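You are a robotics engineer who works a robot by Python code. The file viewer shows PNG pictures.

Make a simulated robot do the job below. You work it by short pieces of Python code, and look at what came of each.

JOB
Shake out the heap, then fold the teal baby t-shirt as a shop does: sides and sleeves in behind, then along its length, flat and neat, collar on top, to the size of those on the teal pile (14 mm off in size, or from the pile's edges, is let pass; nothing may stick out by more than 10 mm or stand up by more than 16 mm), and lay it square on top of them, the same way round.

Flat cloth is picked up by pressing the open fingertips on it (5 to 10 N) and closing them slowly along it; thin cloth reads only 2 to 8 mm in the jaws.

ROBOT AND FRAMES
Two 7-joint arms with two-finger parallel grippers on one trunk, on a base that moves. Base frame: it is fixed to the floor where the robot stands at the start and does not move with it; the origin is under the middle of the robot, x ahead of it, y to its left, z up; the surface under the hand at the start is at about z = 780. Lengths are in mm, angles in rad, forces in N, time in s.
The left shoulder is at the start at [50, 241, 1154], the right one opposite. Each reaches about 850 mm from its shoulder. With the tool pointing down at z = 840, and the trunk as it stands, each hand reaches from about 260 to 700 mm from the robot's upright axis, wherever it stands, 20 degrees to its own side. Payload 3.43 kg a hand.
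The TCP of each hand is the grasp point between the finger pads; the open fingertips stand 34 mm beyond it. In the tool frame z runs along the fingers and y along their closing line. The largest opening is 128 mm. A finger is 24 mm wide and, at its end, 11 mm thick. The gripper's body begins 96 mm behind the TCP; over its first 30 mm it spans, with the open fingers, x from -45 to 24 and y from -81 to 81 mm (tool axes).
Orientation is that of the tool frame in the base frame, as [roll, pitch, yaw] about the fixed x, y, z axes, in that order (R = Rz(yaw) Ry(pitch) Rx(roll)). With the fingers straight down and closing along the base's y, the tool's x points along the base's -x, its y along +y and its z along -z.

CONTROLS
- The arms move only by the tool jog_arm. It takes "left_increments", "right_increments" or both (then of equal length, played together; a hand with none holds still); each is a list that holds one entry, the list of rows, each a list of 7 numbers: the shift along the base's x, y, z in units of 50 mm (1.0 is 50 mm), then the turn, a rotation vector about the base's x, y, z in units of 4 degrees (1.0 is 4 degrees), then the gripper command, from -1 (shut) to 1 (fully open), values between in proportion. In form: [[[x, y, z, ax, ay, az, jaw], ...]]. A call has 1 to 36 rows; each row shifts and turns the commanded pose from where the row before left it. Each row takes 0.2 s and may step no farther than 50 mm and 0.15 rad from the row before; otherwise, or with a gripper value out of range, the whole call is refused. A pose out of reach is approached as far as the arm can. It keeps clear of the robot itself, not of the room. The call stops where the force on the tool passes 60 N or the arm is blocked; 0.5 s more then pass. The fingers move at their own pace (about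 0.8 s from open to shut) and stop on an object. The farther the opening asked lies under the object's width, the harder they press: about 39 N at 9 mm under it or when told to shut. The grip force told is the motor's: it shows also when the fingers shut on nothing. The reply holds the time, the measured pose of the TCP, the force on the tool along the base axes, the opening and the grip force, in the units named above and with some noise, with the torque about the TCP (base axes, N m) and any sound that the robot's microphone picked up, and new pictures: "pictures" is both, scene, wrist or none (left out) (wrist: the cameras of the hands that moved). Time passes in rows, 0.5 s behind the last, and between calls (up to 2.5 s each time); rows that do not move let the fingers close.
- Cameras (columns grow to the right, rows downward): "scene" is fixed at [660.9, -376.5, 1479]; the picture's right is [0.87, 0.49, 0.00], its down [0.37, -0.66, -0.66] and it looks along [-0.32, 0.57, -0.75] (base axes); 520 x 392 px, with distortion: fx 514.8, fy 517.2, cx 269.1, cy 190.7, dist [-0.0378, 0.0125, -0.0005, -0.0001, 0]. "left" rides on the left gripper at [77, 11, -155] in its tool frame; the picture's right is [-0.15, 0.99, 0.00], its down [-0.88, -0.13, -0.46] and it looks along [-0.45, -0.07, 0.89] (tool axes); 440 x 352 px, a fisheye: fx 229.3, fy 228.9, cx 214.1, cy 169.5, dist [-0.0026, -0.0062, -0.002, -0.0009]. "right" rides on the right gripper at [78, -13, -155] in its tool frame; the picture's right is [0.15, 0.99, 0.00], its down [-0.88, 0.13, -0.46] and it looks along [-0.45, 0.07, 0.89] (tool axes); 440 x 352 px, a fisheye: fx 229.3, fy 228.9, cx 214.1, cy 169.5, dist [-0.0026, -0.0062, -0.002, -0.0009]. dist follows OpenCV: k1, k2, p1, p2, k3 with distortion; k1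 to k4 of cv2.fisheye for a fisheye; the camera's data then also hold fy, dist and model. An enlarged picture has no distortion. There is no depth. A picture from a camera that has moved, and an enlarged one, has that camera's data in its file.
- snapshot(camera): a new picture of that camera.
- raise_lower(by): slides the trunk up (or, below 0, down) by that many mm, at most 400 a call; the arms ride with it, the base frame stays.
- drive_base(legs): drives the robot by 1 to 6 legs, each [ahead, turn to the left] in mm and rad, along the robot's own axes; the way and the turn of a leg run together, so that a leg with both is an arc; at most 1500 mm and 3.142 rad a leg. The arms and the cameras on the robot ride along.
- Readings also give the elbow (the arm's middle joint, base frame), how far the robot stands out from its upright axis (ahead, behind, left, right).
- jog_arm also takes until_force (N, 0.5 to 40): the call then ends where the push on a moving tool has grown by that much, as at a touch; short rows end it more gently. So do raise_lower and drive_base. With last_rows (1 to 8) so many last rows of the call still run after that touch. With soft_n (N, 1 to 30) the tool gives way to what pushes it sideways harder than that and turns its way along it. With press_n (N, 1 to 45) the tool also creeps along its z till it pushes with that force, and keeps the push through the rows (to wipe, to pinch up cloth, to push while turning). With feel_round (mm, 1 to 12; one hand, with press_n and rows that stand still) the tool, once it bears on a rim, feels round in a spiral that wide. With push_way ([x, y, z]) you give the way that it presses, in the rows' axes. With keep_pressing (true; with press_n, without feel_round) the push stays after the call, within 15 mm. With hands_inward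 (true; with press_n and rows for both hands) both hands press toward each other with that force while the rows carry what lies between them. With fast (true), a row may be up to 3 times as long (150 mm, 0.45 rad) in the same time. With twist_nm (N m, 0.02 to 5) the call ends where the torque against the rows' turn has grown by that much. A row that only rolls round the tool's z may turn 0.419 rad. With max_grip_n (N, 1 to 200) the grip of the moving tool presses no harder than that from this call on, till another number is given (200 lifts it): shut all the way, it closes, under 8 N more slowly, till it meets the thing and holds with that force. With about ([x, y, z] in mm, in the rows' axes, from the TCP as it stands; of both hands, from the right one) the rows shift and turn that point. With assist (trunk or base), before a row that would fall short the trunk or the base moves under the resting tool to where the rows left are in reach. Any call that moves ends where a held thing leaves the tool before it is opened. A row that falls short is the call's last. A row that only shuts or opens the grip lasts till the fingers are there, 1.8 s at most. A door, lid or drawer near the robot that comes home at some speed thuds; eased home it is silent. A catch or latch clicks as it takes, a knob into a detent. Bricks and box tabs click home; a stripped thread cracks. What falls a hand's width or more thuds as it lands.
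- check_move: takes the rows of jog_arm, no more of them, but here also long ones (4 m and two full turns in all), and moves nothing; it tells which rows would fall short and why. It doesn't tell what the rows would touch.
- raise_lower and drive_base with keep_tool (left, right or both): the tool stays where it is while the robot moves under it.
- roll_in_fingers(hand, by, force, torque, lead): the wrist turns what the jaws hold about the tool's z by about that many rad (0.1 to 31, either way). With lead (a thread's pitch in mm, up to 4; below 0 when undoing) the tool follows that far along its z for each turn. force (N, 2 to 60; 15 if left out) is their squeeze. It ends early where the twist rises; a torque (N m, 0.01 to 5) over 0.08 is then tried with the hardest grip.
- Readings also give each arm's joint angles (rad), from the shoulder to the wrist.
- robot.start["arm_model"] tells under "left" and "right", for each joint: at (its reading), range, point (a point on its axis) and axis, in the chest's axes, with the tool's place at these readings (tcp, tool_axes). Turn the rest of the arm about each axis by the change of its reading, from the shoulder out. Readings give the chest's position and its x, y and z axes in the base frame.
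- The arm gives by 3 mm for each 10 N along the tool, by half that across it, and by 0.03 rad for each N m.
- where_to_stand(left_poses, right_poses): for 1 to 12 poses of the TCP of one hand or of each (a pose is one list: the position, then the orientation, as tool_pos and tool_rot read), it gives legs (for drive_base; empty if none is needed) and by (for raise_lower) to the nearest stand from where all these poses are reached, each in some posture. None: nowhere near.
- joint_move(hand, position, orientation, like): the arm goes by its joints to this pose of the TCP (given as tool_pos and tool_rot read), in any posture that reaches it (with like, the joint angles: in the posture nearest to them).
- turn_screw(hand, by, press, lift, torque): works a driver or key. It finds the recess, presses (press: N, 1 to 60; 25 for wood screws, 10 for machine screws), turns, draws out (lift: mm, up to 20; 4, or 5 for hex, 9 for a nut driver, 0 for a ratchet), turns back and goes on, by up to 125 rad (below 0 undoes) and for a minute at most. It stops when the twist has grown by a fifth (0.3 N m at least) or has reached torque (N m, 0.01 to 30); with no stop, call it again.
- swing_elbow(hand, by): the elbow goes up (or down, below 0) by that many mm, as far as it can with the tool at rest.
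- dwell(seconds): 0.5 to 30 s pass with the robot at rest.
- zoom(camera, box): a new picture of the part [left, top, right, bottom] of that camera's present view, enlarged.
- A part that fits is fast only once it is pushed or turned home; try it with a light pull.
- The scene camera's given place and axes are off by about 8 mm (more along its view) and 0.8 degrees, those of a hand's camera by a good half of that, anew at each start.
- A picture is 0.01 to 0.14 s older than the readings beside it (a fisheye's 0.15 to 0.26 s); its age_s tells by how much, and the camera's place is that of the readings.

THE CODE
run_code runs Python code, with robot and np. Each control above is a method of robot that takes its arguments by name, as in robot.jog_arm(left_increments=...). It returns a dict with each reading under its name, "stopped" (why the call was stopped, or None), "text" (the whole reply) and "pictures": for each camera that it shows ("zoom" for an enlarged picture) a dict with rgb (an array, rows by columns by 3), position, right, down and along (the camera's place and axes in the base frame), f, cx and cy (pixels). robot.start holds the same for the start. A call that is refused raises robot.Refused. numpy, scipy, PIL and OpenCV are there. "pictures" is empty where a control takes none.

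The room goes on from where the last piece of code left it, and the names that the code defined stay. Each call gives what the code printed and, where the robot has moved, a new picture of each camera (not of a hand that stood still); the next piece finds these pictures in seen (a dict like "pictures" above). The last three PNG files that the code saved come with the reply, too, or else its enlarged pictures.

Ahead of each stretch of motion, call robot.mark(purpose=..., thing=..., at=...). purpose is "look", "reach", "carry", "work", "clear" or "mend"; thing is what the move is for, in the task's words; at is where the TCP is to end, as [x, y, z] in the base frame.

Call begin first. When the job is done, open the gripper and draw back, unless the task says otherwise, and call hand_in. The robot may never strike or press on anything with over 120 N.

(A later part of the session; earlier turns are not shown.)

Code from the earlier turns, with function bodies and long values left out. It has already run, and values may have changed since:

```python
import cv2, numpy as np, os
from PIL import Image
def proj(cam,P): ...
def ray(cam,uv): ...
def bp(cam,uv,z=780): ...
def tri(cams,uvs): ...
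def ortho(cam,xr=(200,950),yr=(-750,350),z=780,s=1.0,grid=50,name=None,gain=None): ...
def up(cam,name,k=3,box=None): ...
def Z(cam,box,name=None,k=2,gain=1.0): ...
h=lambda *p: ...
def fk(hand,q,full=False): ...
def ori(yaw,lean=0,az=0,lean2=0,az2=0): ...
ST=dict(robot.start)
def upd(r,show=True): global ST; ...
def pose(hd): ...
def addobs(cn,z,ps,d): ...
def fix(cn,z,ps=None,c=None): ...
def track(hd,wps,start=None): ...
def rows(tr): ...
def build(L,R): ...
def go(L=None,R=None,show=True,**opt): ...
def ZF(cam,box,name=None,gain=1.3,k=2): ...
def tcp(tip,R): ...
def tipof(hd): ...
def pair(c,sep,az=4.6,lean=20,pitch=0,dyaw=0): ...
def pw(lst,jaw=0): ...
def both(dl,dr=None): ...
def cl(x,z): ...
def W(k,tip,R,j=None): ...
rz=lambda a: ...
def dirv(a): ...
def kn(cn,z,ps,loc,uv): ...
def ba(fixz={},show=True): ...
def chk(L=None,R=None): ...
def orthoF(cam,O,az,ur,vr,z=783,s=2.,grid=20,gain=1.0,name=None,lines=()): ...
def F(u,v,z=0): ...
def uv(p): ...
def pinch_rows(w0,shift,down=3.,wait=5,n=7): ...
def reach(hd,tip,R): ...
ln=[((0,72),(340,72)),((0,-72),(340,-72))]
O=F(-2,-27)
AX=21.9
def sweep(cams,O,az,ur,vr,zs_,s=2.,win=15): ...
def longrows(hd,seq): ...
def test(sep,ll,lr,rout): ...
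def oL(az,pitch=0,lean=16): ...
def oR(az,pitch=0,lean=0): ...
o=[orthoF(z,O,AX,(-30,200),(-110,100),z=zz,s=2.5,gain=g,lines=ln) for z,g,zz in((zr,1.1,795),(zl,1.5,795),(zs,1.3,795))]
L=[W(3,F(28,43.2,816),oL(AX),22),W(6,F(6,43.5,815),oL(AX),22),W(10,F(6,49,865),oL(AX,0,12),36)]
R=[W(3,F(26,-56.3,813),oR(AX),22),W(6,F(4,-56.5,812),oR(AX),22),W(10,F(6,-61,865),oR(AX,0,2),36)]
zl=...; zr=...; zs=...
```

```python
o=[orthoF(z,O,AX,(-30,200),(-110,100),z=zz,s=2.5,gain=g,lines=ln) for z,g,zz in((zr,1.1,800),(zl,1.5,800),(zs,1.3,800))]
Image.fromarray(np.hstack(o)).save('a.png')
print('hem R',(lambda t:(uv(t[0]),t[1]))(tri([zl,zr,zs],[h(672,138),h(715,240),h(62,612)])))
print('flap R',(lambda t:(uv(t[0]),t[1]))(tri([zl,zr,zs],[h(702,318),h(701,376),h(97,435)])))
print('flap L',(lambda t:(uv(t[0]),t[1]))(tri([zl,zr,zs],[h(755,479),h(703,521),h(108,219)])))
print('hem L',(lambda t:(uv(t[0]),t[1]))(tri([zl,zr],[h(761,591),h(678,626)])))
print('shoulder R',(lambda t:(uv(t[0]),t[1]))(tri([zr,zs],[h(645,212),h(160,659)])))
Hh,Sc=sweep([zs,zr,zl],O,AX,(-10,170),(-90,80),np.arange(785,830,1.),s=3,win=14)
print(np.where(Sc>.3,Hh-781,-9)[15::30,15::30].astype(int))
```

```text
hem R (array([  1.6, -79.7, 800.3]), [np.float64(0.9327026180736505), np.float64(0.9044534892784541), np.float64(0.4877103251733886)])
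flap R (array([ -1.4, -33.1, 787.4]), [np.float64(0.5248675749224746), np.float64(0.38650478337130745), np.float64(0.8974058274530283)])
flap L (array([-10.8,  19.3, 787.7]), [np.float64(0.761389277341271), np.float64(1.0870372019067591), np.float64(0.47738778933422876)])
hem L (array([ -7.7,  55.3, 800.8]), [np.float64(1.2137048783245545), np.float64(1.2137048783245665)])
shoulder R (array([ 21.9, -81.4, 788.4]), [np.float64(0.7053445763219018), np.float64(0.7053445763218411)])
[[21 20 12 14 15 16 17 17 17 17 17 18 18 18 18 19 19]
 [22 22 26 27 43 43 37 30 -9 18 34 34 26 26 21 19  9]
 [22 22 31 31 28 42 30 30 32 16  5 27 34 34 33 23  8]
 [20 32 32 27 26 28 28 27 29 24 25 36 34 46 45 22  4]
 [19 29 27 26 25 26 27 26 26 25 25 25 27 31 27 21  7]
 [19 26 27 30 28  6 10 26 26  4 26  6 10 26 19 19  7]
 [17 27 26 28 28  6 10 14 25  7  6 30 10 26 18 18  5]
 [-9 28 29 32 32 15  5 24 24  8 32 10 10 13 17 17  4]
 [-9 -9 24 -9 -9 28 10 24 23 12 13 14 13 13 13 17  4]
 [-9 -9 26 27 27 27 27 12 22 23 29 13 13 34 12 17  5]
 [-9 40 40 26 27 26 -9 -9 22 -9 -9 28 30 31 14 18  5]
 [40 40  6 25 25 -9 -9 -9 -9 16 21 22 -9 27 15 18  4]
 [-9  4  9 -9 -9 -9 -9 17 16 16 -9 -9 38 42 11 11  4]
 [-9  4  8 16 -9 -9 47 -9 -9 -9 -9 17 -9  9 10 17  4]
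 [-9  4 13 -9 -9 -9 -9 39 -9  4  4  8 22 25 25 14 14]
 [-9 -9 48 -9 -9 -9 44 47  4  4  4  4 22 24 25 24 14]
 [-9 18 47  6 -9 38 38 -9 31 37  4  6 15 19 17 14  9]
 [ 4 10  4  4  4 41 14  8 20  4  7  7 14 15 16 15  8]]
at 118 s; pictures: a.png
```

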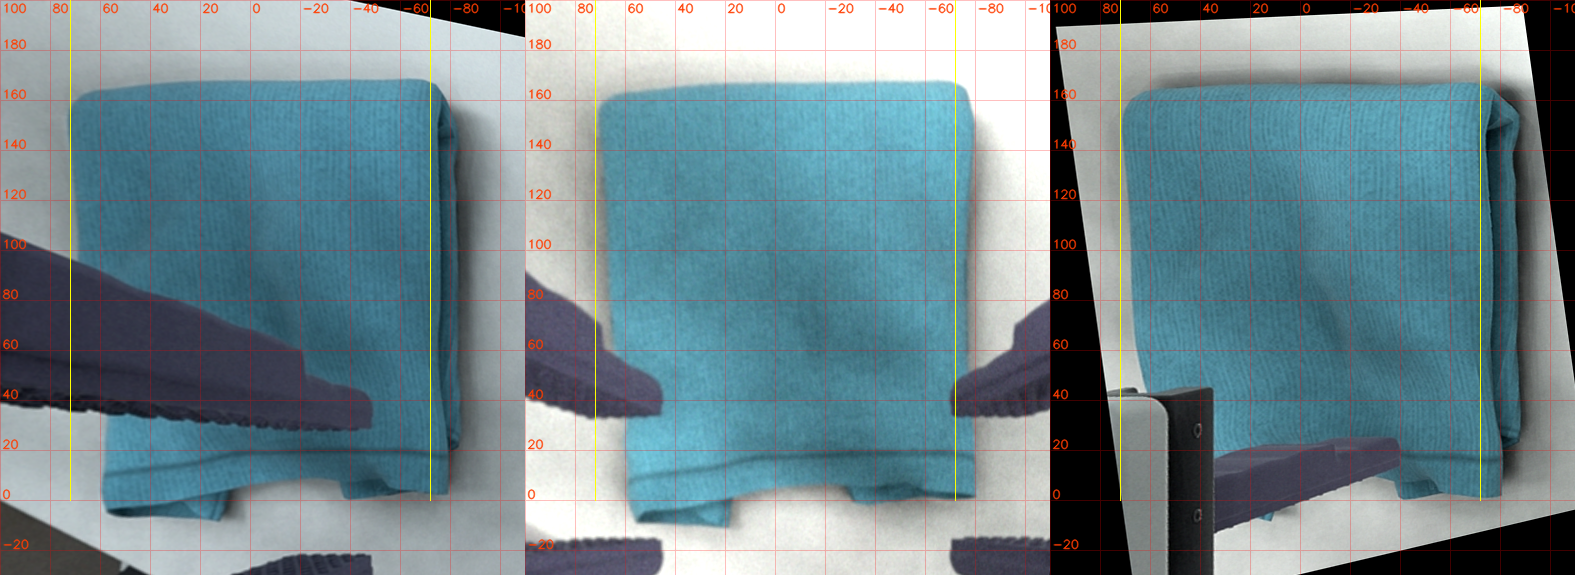

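```python
robot.mark(purpose='mend',thing='overhanging hem of the teal baby t-shirt',at=F(0,46,825).tolist())
r=upd(robot.drive_base(legs=[[-90,0]],keep_tool='both')); print(ST['chest position'],ST['robot x, y, heading'])
def fromB(k,Bpt,R,w,az=None):
    """waypoint with the pad edge of the finger on the fold's side at Bpt"""
    y=R[:,1]; a=dirv(AX if az is None else az); y=y if y@a>0 else -y
    return W(k,np.array(Bpt)-y*w/2,R,w)
T=25
L=[fromB(5,F(12,46,828),oL(AX,T,8),36),fromB(9,F(14,46,802),oL(AX,T,8),36)]
R=[fromB(5,F(20,-64,828),oR(AX,T,3),36),fromB(9,F(22,-64,801),oR(AX,T,3),36)]
chk(L,R)
```

```text
t 120.7 stopped: None
  left [371.3  -4.6 898.3] [180.  -12.2 -68. ] F [-4.9, 0.5, 1.1] w 35.6 g 0.0 q [1.553, 0.304, -1.641, 1.972, -1.698, 1.312, 0.407]
  right [ 416.  -113.9  899.2] [179.8   1.9 -68. ] F [0.1, 2.0, -3.8] w 35.6 g 0.0 q [1.567, 0.74, -1.635, 2.033, -1.583, 1.487, 2.569]
[13.9, -4.2, 1155.4] [13.0, -5.1, 0.09]
left_increments 9 max step 14.3 max turn 0.131
right_increments 9 max step 13.4 max turn 0.131
every row is in reach
at 121 s; pictures: scene
```

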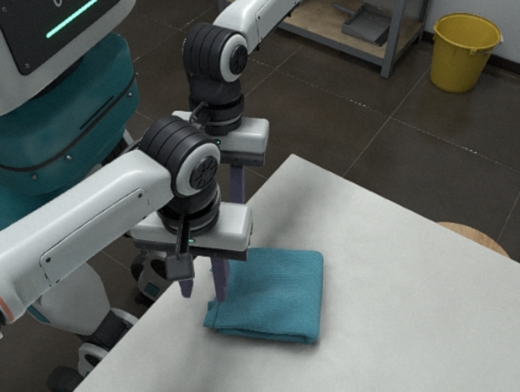

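```python
L=[fromB(5,F(12,46,828),oL(AX,T,10),36),fromB(9,F(14,46,803),oL(AX,T,10),36)]
R=[fromB(5,F(20,-64,828),oR(AX,T,3),36),fromB(9,F(22,-64,801.5),oR(AX,T,3),36)]
r=go(L,R)
zl=ZF('left',[130,20,290,200],'a.png',1.5); zr=ZF('right',[130,80,290,240],'b.png',1.1); zs=ZF('scene',[175,265,275,350],'c.png',1.4)
print(uv(tipof('left')),uv(tipof('right')))
```

```text
t 122.9 stopped: None
  left [352.7 -17.5 825.6] [-154.9   -8.9  -72.2] F [-2.6, 1.4, 4.1] w 35.6 g 0.1 q [1.515, -0.003, -1.95, 2.054, -2.224, 1.48, 0.871]
  right [ 403.6 -124.   824.8] [-155.2    2.9  -66.8] F [1.7, 1.4, -1.8] w 35.6 g 0.1 q [1.326, 0.962, -1.805, 2.365, -2.389, 1.176, 2.848]
[ -2.3  46.2 795.2] [  5.4 -63.9 794. ]
at 123 s; pictures: scene, right, left, a.png, b.png, c.png
```

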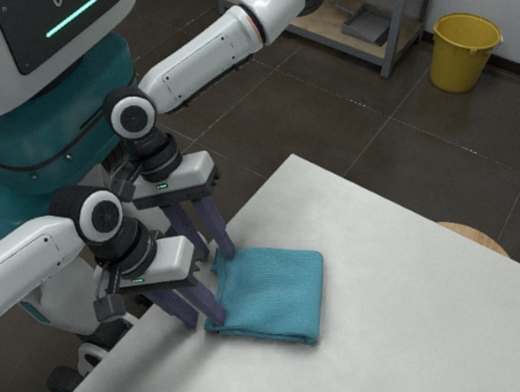

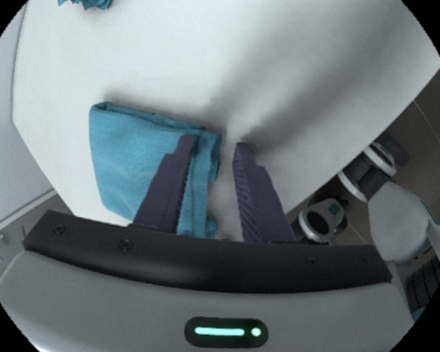

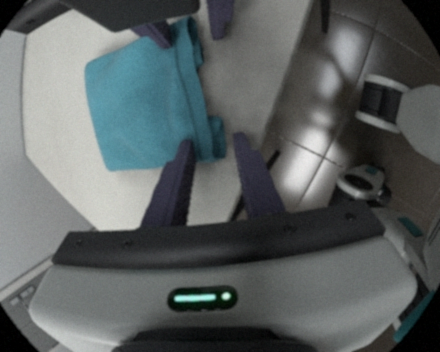

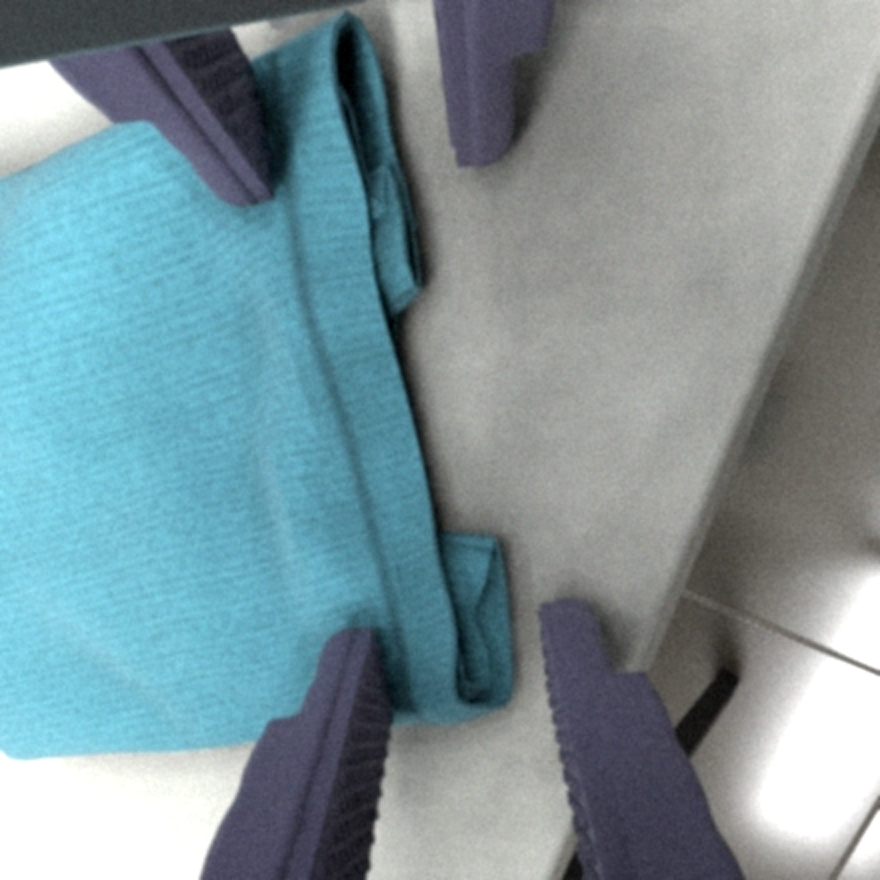

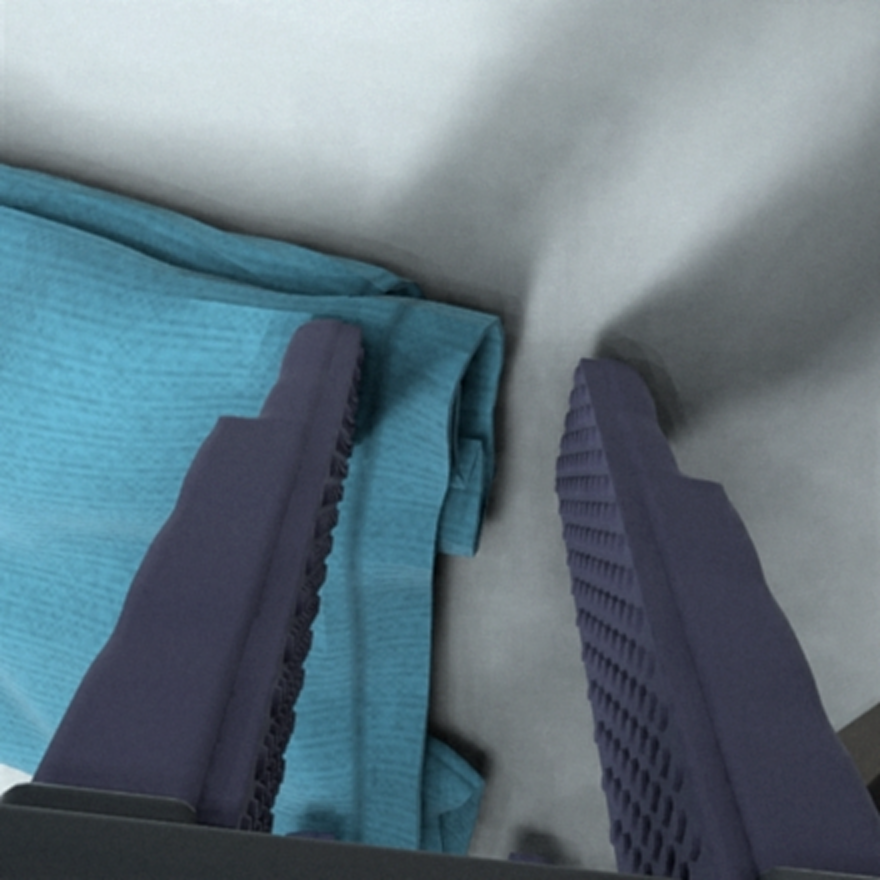

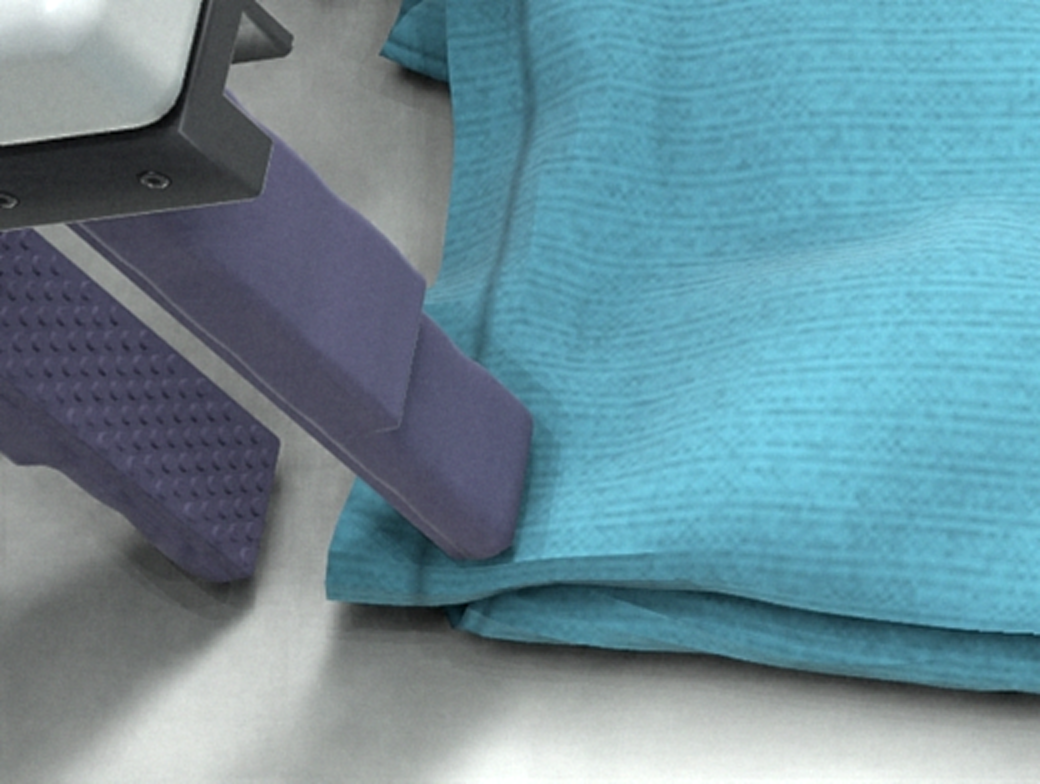

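```python
RL_,RR_=oL(AX,T,10),oR(AX,T,3)
L=[fromB(1,F(14,46,801.5),RL_,34),fromB(4,F(14,46,795),RL_,21),fromB(8,F(14,46,791.5),RL_,0),fromB(10,F(14,46,791.5),RL_,0)]
R=[fromB(1,F(22,-64,799.5),RR_,34),fromB(4,F(22,-64,793.5),RR_,21),fromB(8,F(22,-64,791),RR_,0),fromB(10,F(22,-64,791),RR_,0)]
r=go(L,R)
zl=ZF('left',[130,20,290,200],'a.png',1.5); zr=ZF('right',[130,80,290,240],'b.png',1.1); zs=ZF('scene',[175,265,275,350],'c.png',1.4)
print(uv(tipof('left')),uv(tipof('right')))
```

```text
t 125.1 stopped: None
  left [367.3 -11.3 822.4] [-154.5   -9.2  -72.4] F [-4.6, 1.3, 2.2] w 2.4 g 38.7 q [1.518, 0.03, -1.962, 2.037, -2.243, 1.447, 0.84]
  right [ 418.9 -117.7  822.4] [-155.     2.5  -66.8] F [0.5, 1.4, -2.7] w 2.6 g 38.5 q [1.323, 0.927, -1.787, 2.309, -2.374, 1.168, 2.829]
[ 13.7  46.3 792.1] [ 22.  -64.  791.6]
at 125 s; pictures: scene, right, left, a.png, b.png, c.png
```

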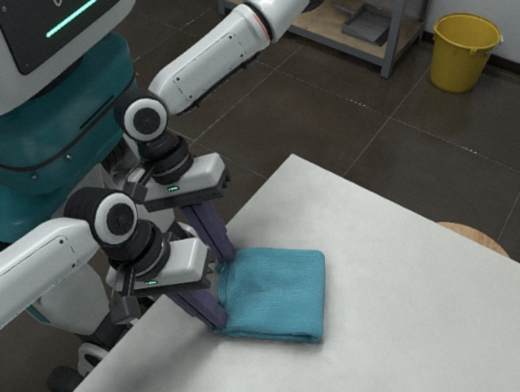

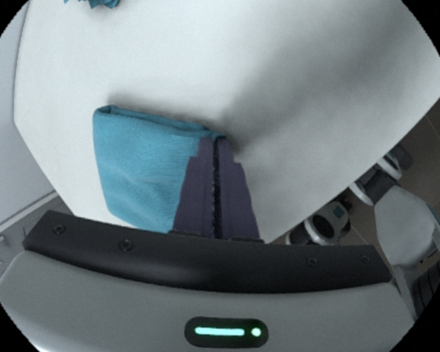

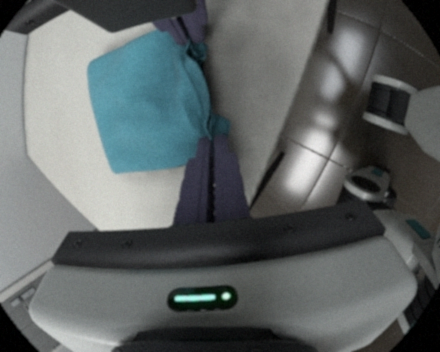

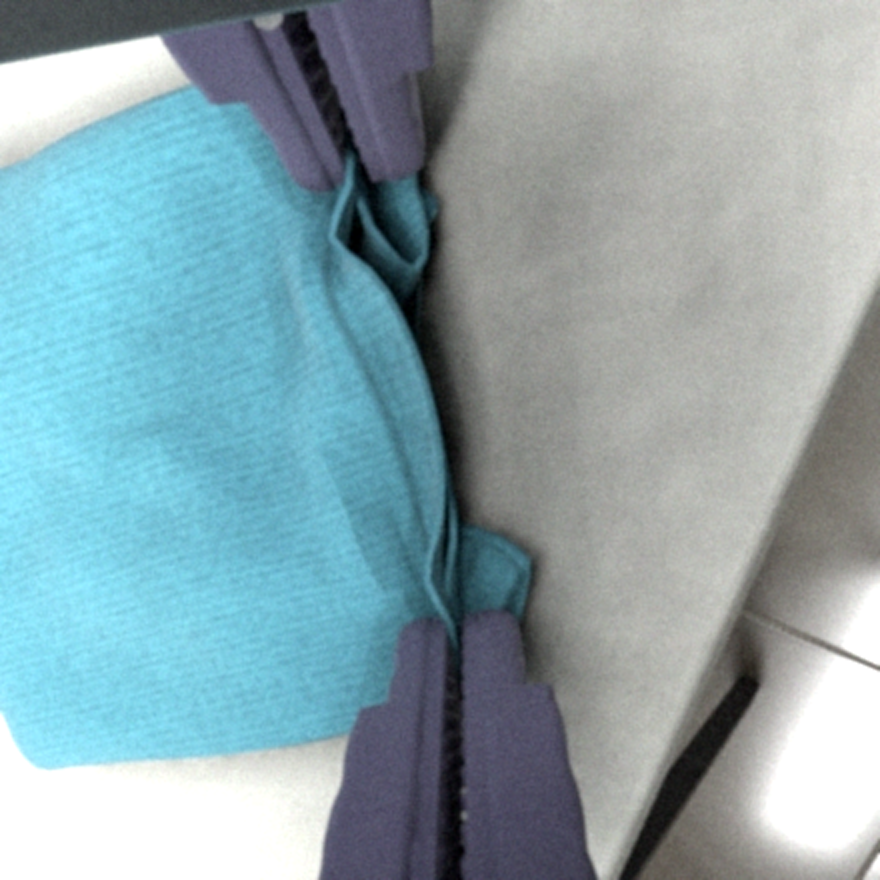

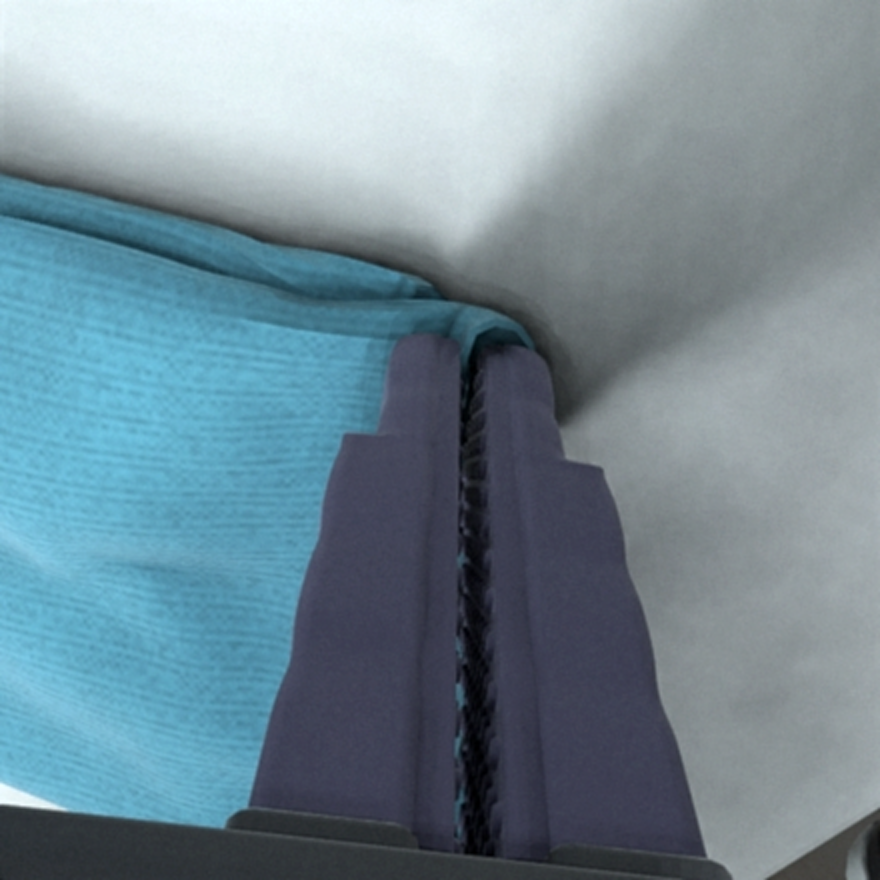

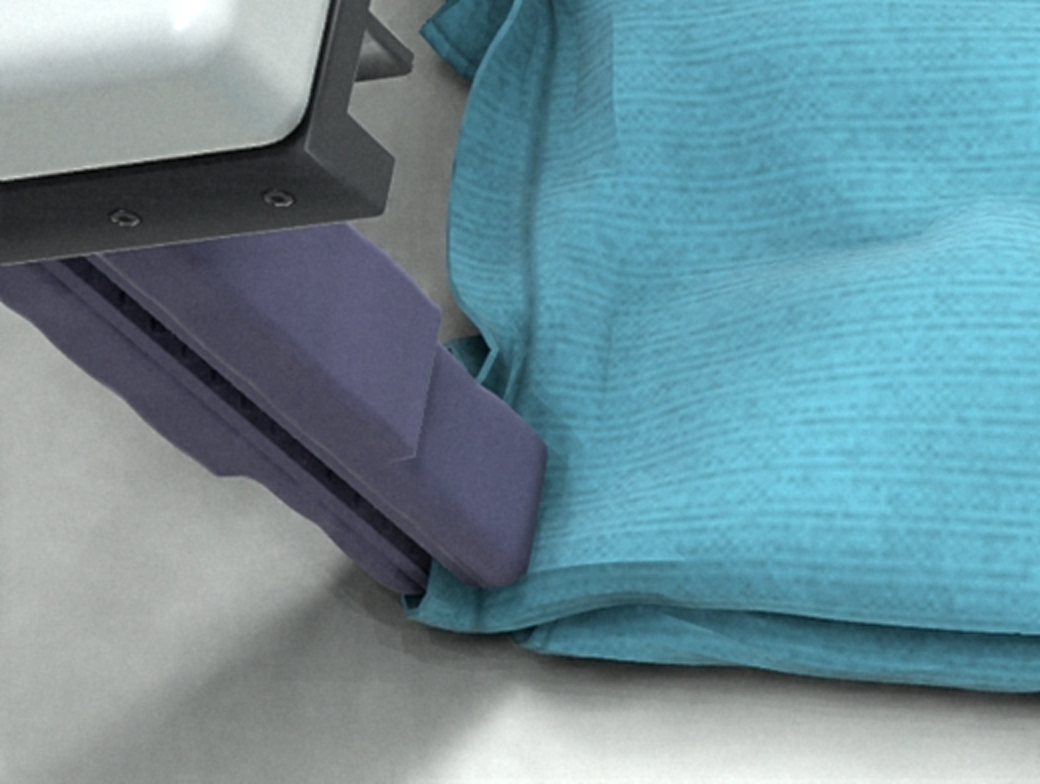

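```python
L=[W(4,F(30,47,835),oL(AX,20,10),0),W(6,F(41,48,832),oL(AX,16,10),0),W(9,F(38,48,812),oL(AX,12,10),0)]
R=[W(4,F(33,-63,833),oR(AX,20,3),0),W(6,F(39,-62,830),oR(AX,16,3),0),W(9,F(36,-62,809),oR(AX,12,3),0)]
r=go(L,R)
zl=ZF('left',[80,20,260,200],'a.png',1.5); zr=ZF('right',[80,80,260,240],'b.png',1.1); zs=ZF('scene',[195,240,335,350])
o=[orthoF(z,O,AX,(-30,200),(-110,100),z=zz,s=2.5,gain=g,lines=ln) for z,g,zz in((zr,1.1,785),(zl,1.5,785),(zs,1.3,795))]
Image.fromarray(np.hstack(o)).save('c.png');print(uv(tipof('left')),uv(tipof('right')),uv(zl['position']),uv(zr['position']))
```

```text
t 127.3 stopped: None
  left [396.3   2.  844.5] [-167.6  -10.   -70.2] F [-2.8, 0.7, 2.2] w 2.4 g 39.2 q [1.559, 0.211, -1.829, 1.955, -1.963, 1.281, 0.534]
  right [ 437.5 -108.4  840.8] [-167.7    2.9  -67.3] F [2.1, 1.1, -1.7] w 2.6 g 39.0 q [1.447, 0.803, -1.717, 2.107, -1.932, 1.262, 2.635]
[ 38.5  47.8 811.8] [ 35.6 -62.2 807.6] [ -17.2    5.4 1009.7] [   8.7 -147.1  986. ]
at 127 s; pictures: scene, right, left, a.png, b.png, c.png
```

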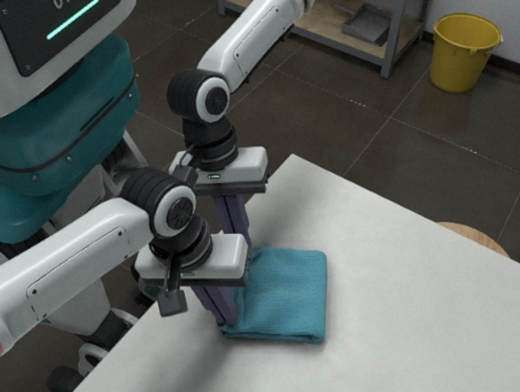

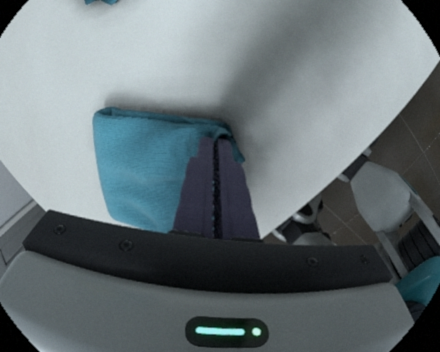

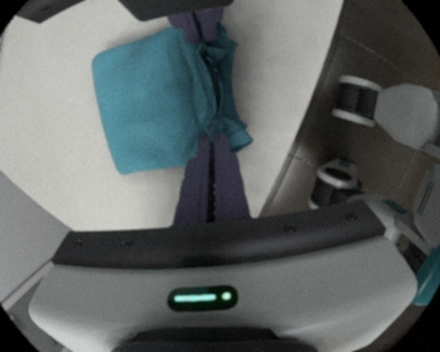

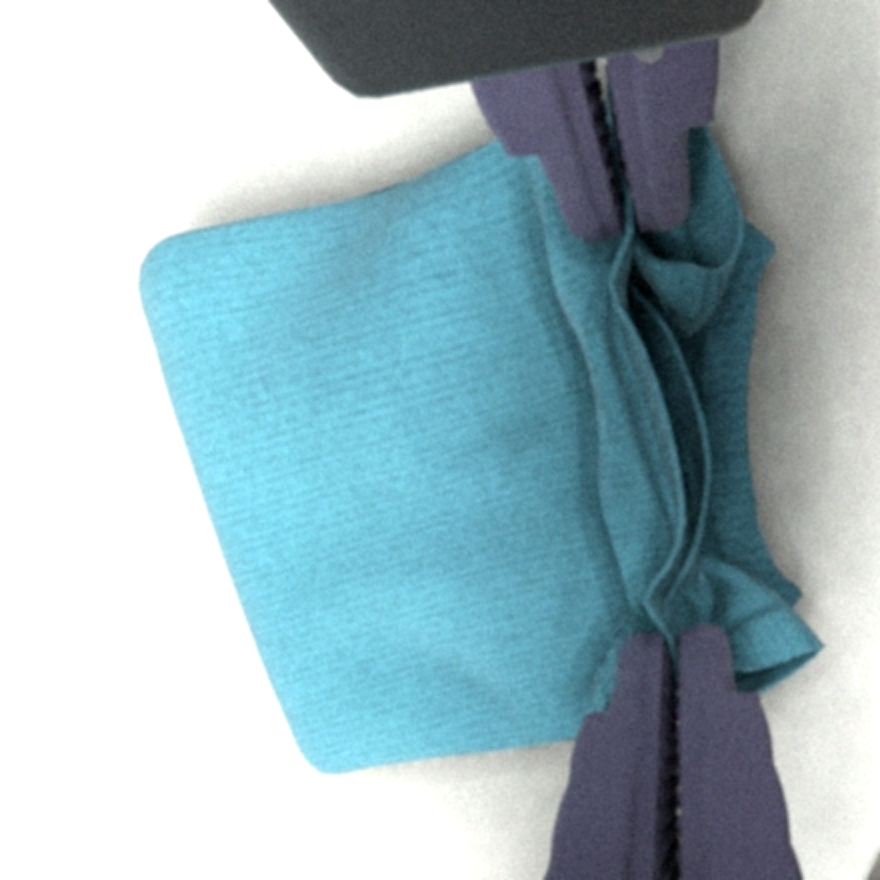

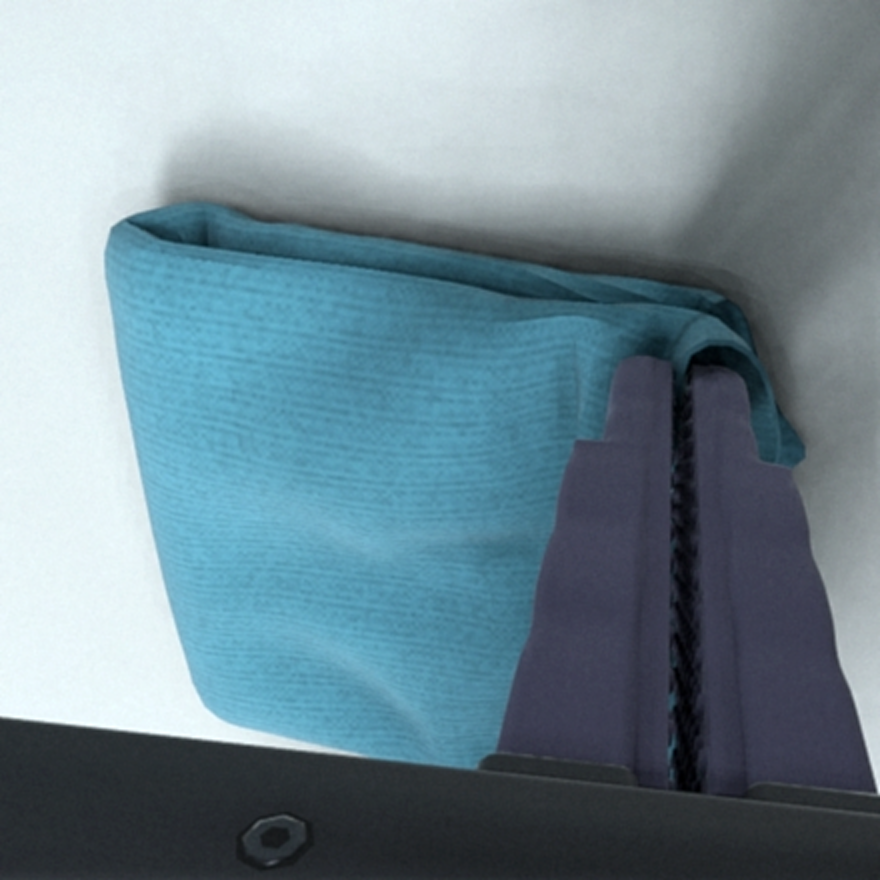

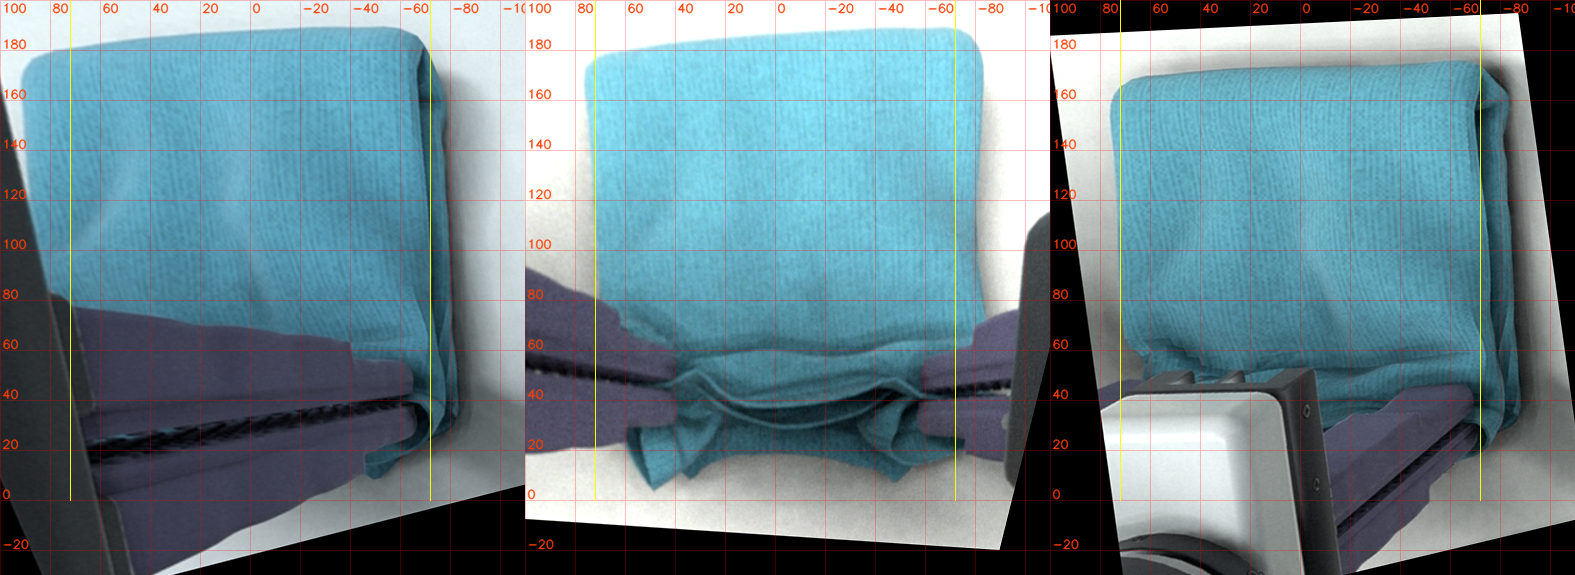

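```python
za=ZF('left',[185,95,265,175],'a.png',1.6); zb=ZF('left',[170,15,260,105],'b.png',1.6); zc=ZF('scene',[200,270,280,345],'c.png',1.5)
```

```text
at 127 s; pictures: a.png, b.png, c.png
```

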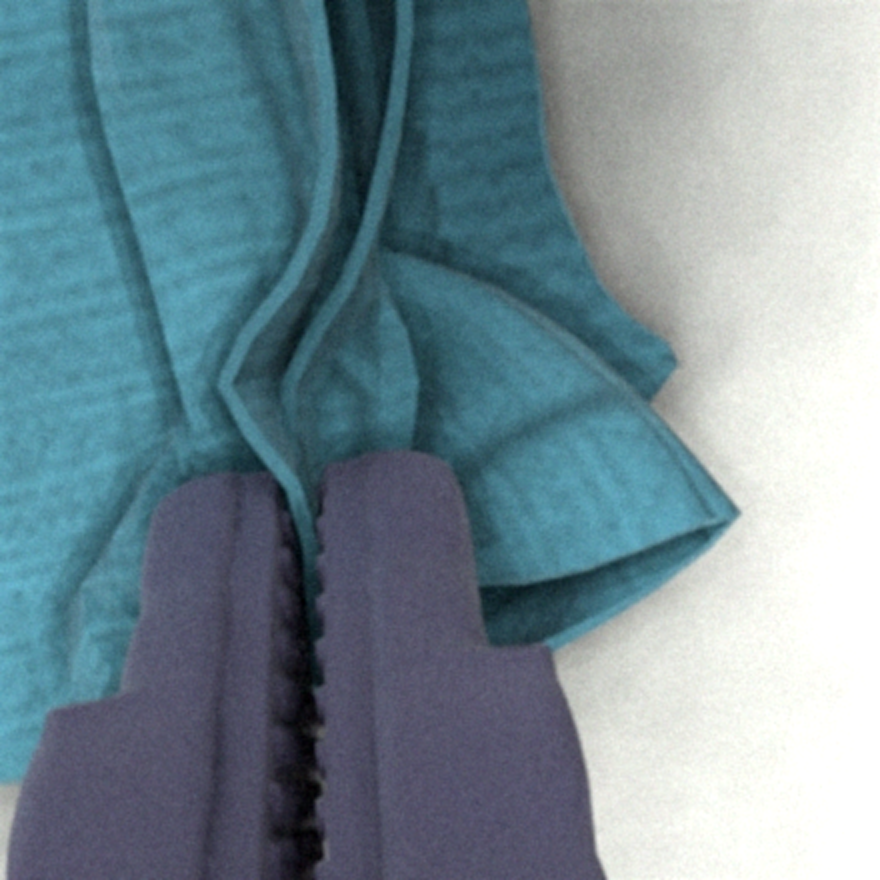

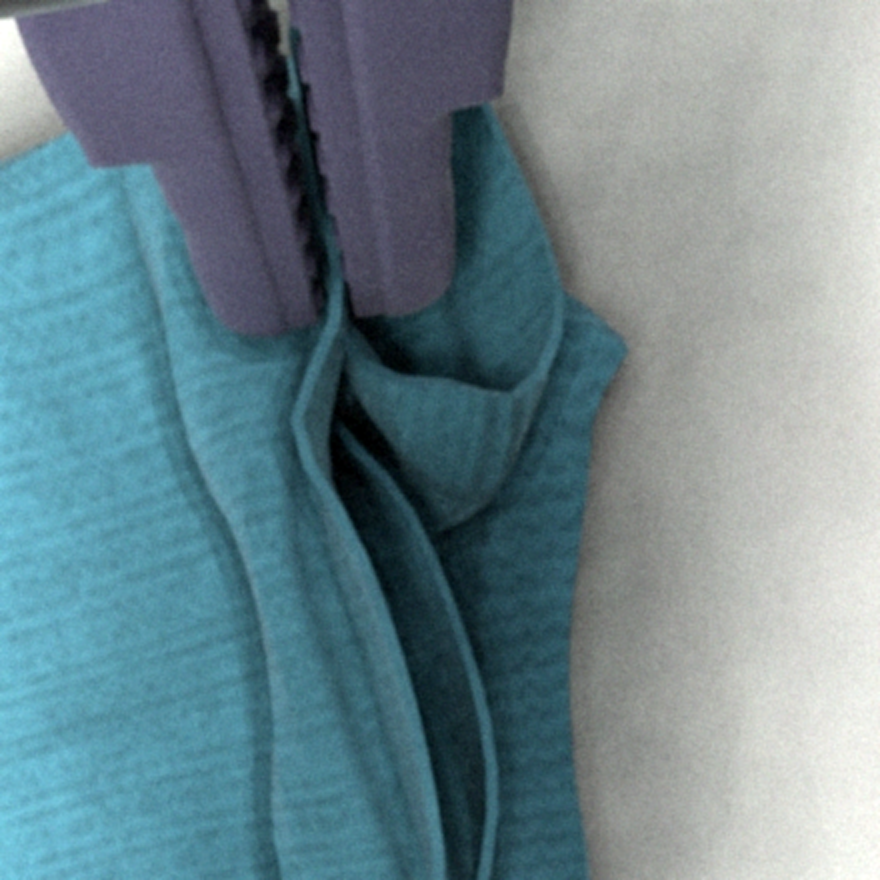

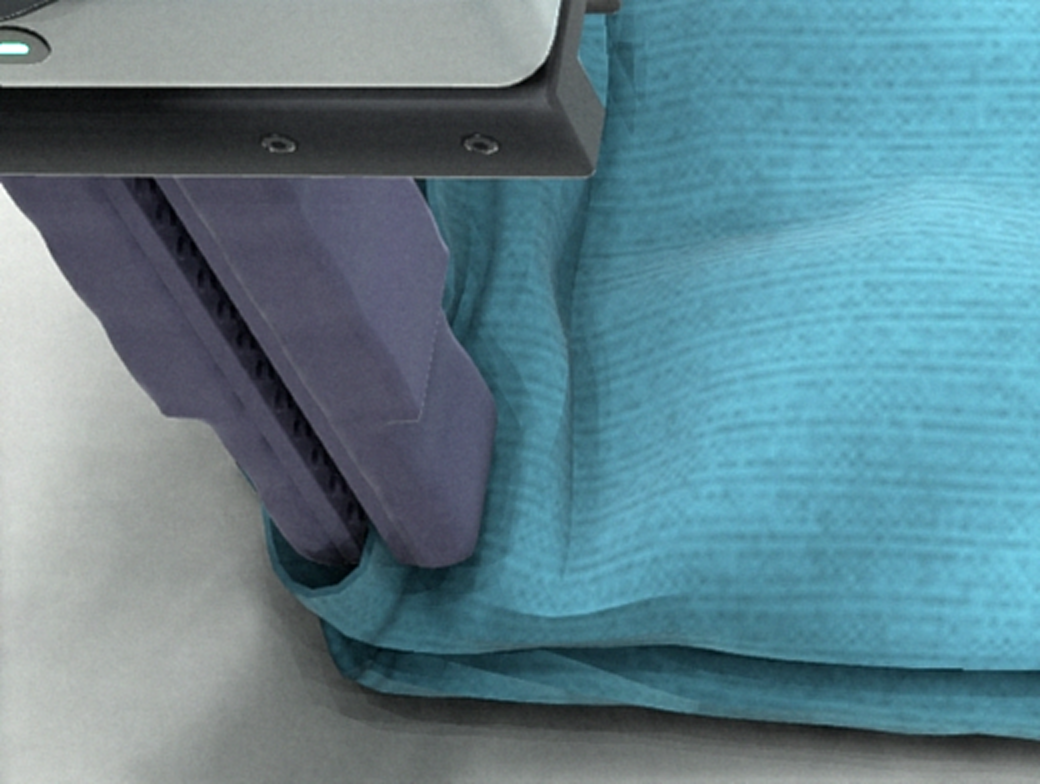

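```python
L=[];R=[]
for k,u,z,dv,p in[(4,62,865,1,12),(8,125,912,4,8),(13,205,914,7,2)]:
    L.append(W(k,F(u,47.5+dv,z+1),oL(AX,p,10),0)); R.append(W(k,F(u+3,-62+dv,z),oR(AX,p,3),0))
if chk(L,R):
    robot.mark(purpose='mend',thing='lengthwise fold of the teal baby t-shirt',at=R[-1][1].tolist())
    r=go(L,R)
    zl=ZF('left',[180,20,400,220],'a.png',1.5); zr=ZF('right',[180,80,400,245],'b.png',1.1); zs=ZF('scene',[200,200,400,360],'c.png',1.4)
```

```text
left_increments 13 max step 22.6 max turn 0.027
right_increments 13 max step 22.6 max turn 0.027
every row is in reach
t 130.4 stopped: None
  left [553.8  71.7 948.1] [-177.9  -10.   -68.8] F [-4.2, 2.7, 1.1] w 2.4 g 38.8 q [1.641, 0.286, -1.595, 1.312, -1.494, 1.407, -0.264]
  right [600.4 -34.8 948.7] [-177.8    3.2  -68.2] F [1.6, 1.4, -4.1] w 2.4 g 39.3 q [1.623, 0.258, -1.564, 1.063, -1.508, 1.552, 2.089]
at 131 s; pictures: scene, right, left, a.png, b.png, c.png
```

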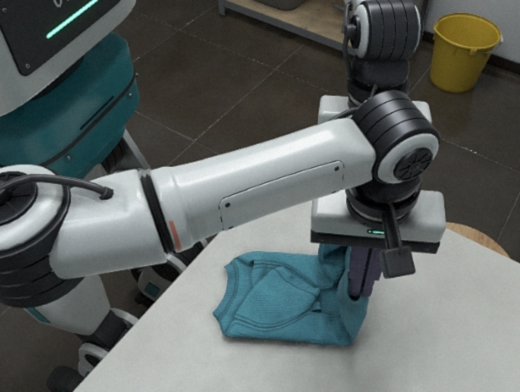

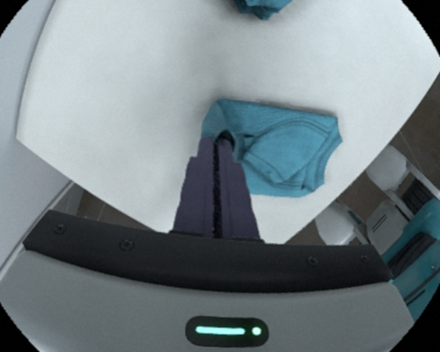

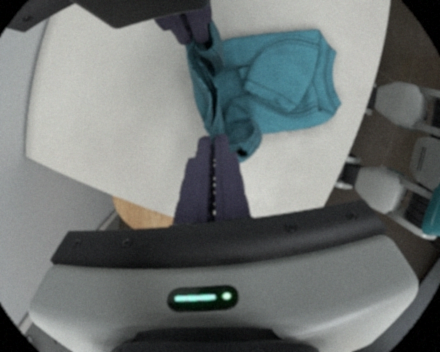

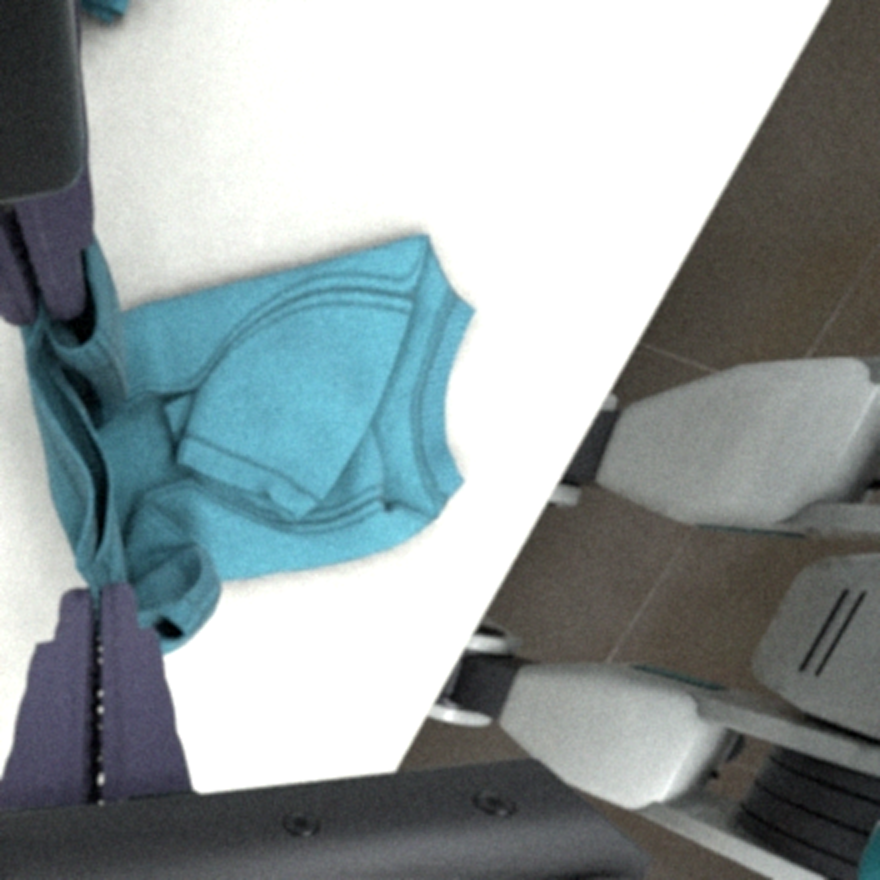

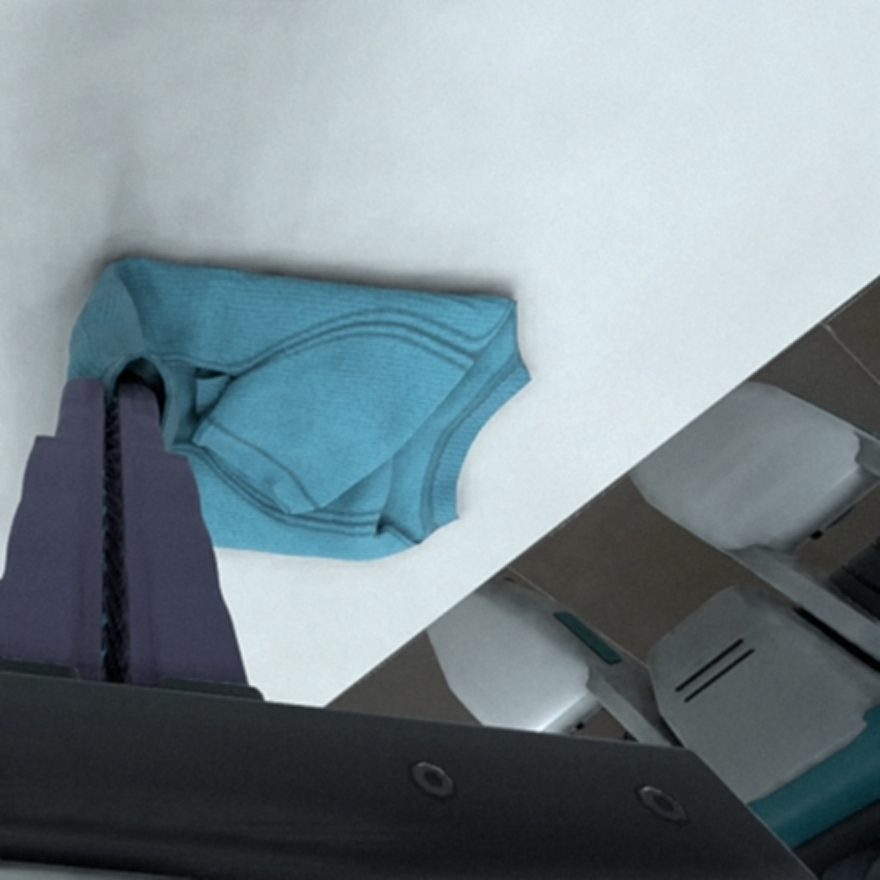

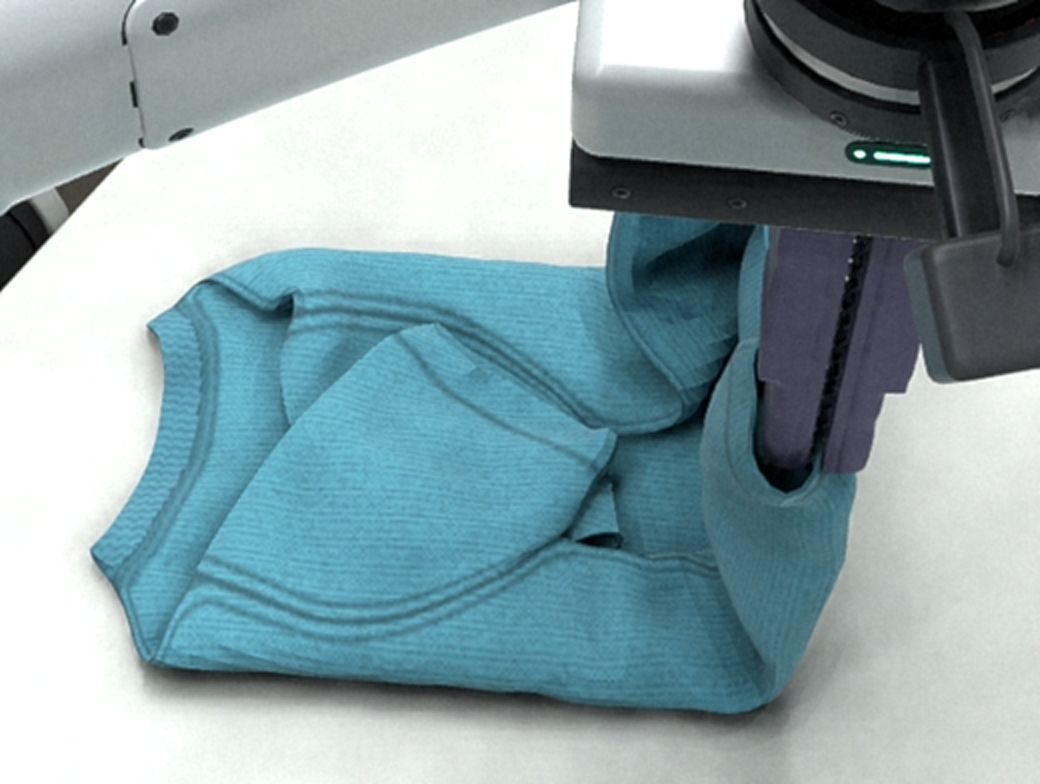

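```python
r=upd(robot.drive_base(legs=[[90,0]],keep_tool='both'),False); print(ST['chest position'],r['stopped'])
L=[W(4,F(255,52,893),oL(AX,2,10),0),W(9,F(308,46,848),oL(AX,2,10),0),W(12,F(326,50,822),oL(AX,2,10),0),W(15,F(333,55,797),oL(AX,2,10),0)]
R=[W(4,F(268,-55,868),oR(AX,2,3),0),W(9,F(322,-55,806),oR(AX,3,3),0),W(12,F(331,-55,797),oR(AX,3,3),0),W(15,F(333,-55,795),oR(AX,3,3),0)]
if chk(L,R):
    r=go(L,R)
    zl=ZF('left',[170,10,440,200],'a.png',1.5); zr=ZF('right',[180,90,440,245],'b.png',1.1); zs=ZF('scene',[200,200,450,380],'c.png',1.4)
```

```text
[102.2, 3.8, 1155.6] None
left_increments 15 max step 18.4 max turn 0.004
right_increments 15 max step 25.5 max turn 0.005
every row is in reach
t 136.6 stopped: None
  left [672.4 120.3 830.4] [-177.8   -9.9  -68.4] F [-2.1, 0.9, 3.9] w 2.4 g 39.0 q [1.449, 0.295, -1.677, 1.143, -1.581, 1.22, -0.431]
  right [716.   11.4 828.8] [-177.2    3.1  -67.9] F [0.3, 1.1, -1.3] w 2.4 g 39.0 q [1.428, 0.019, -1.63, 0.665, -1.576, 1.356, 1.923]
at 137 s; pictures: scene, right, left, a.png, b.png, c.png
```

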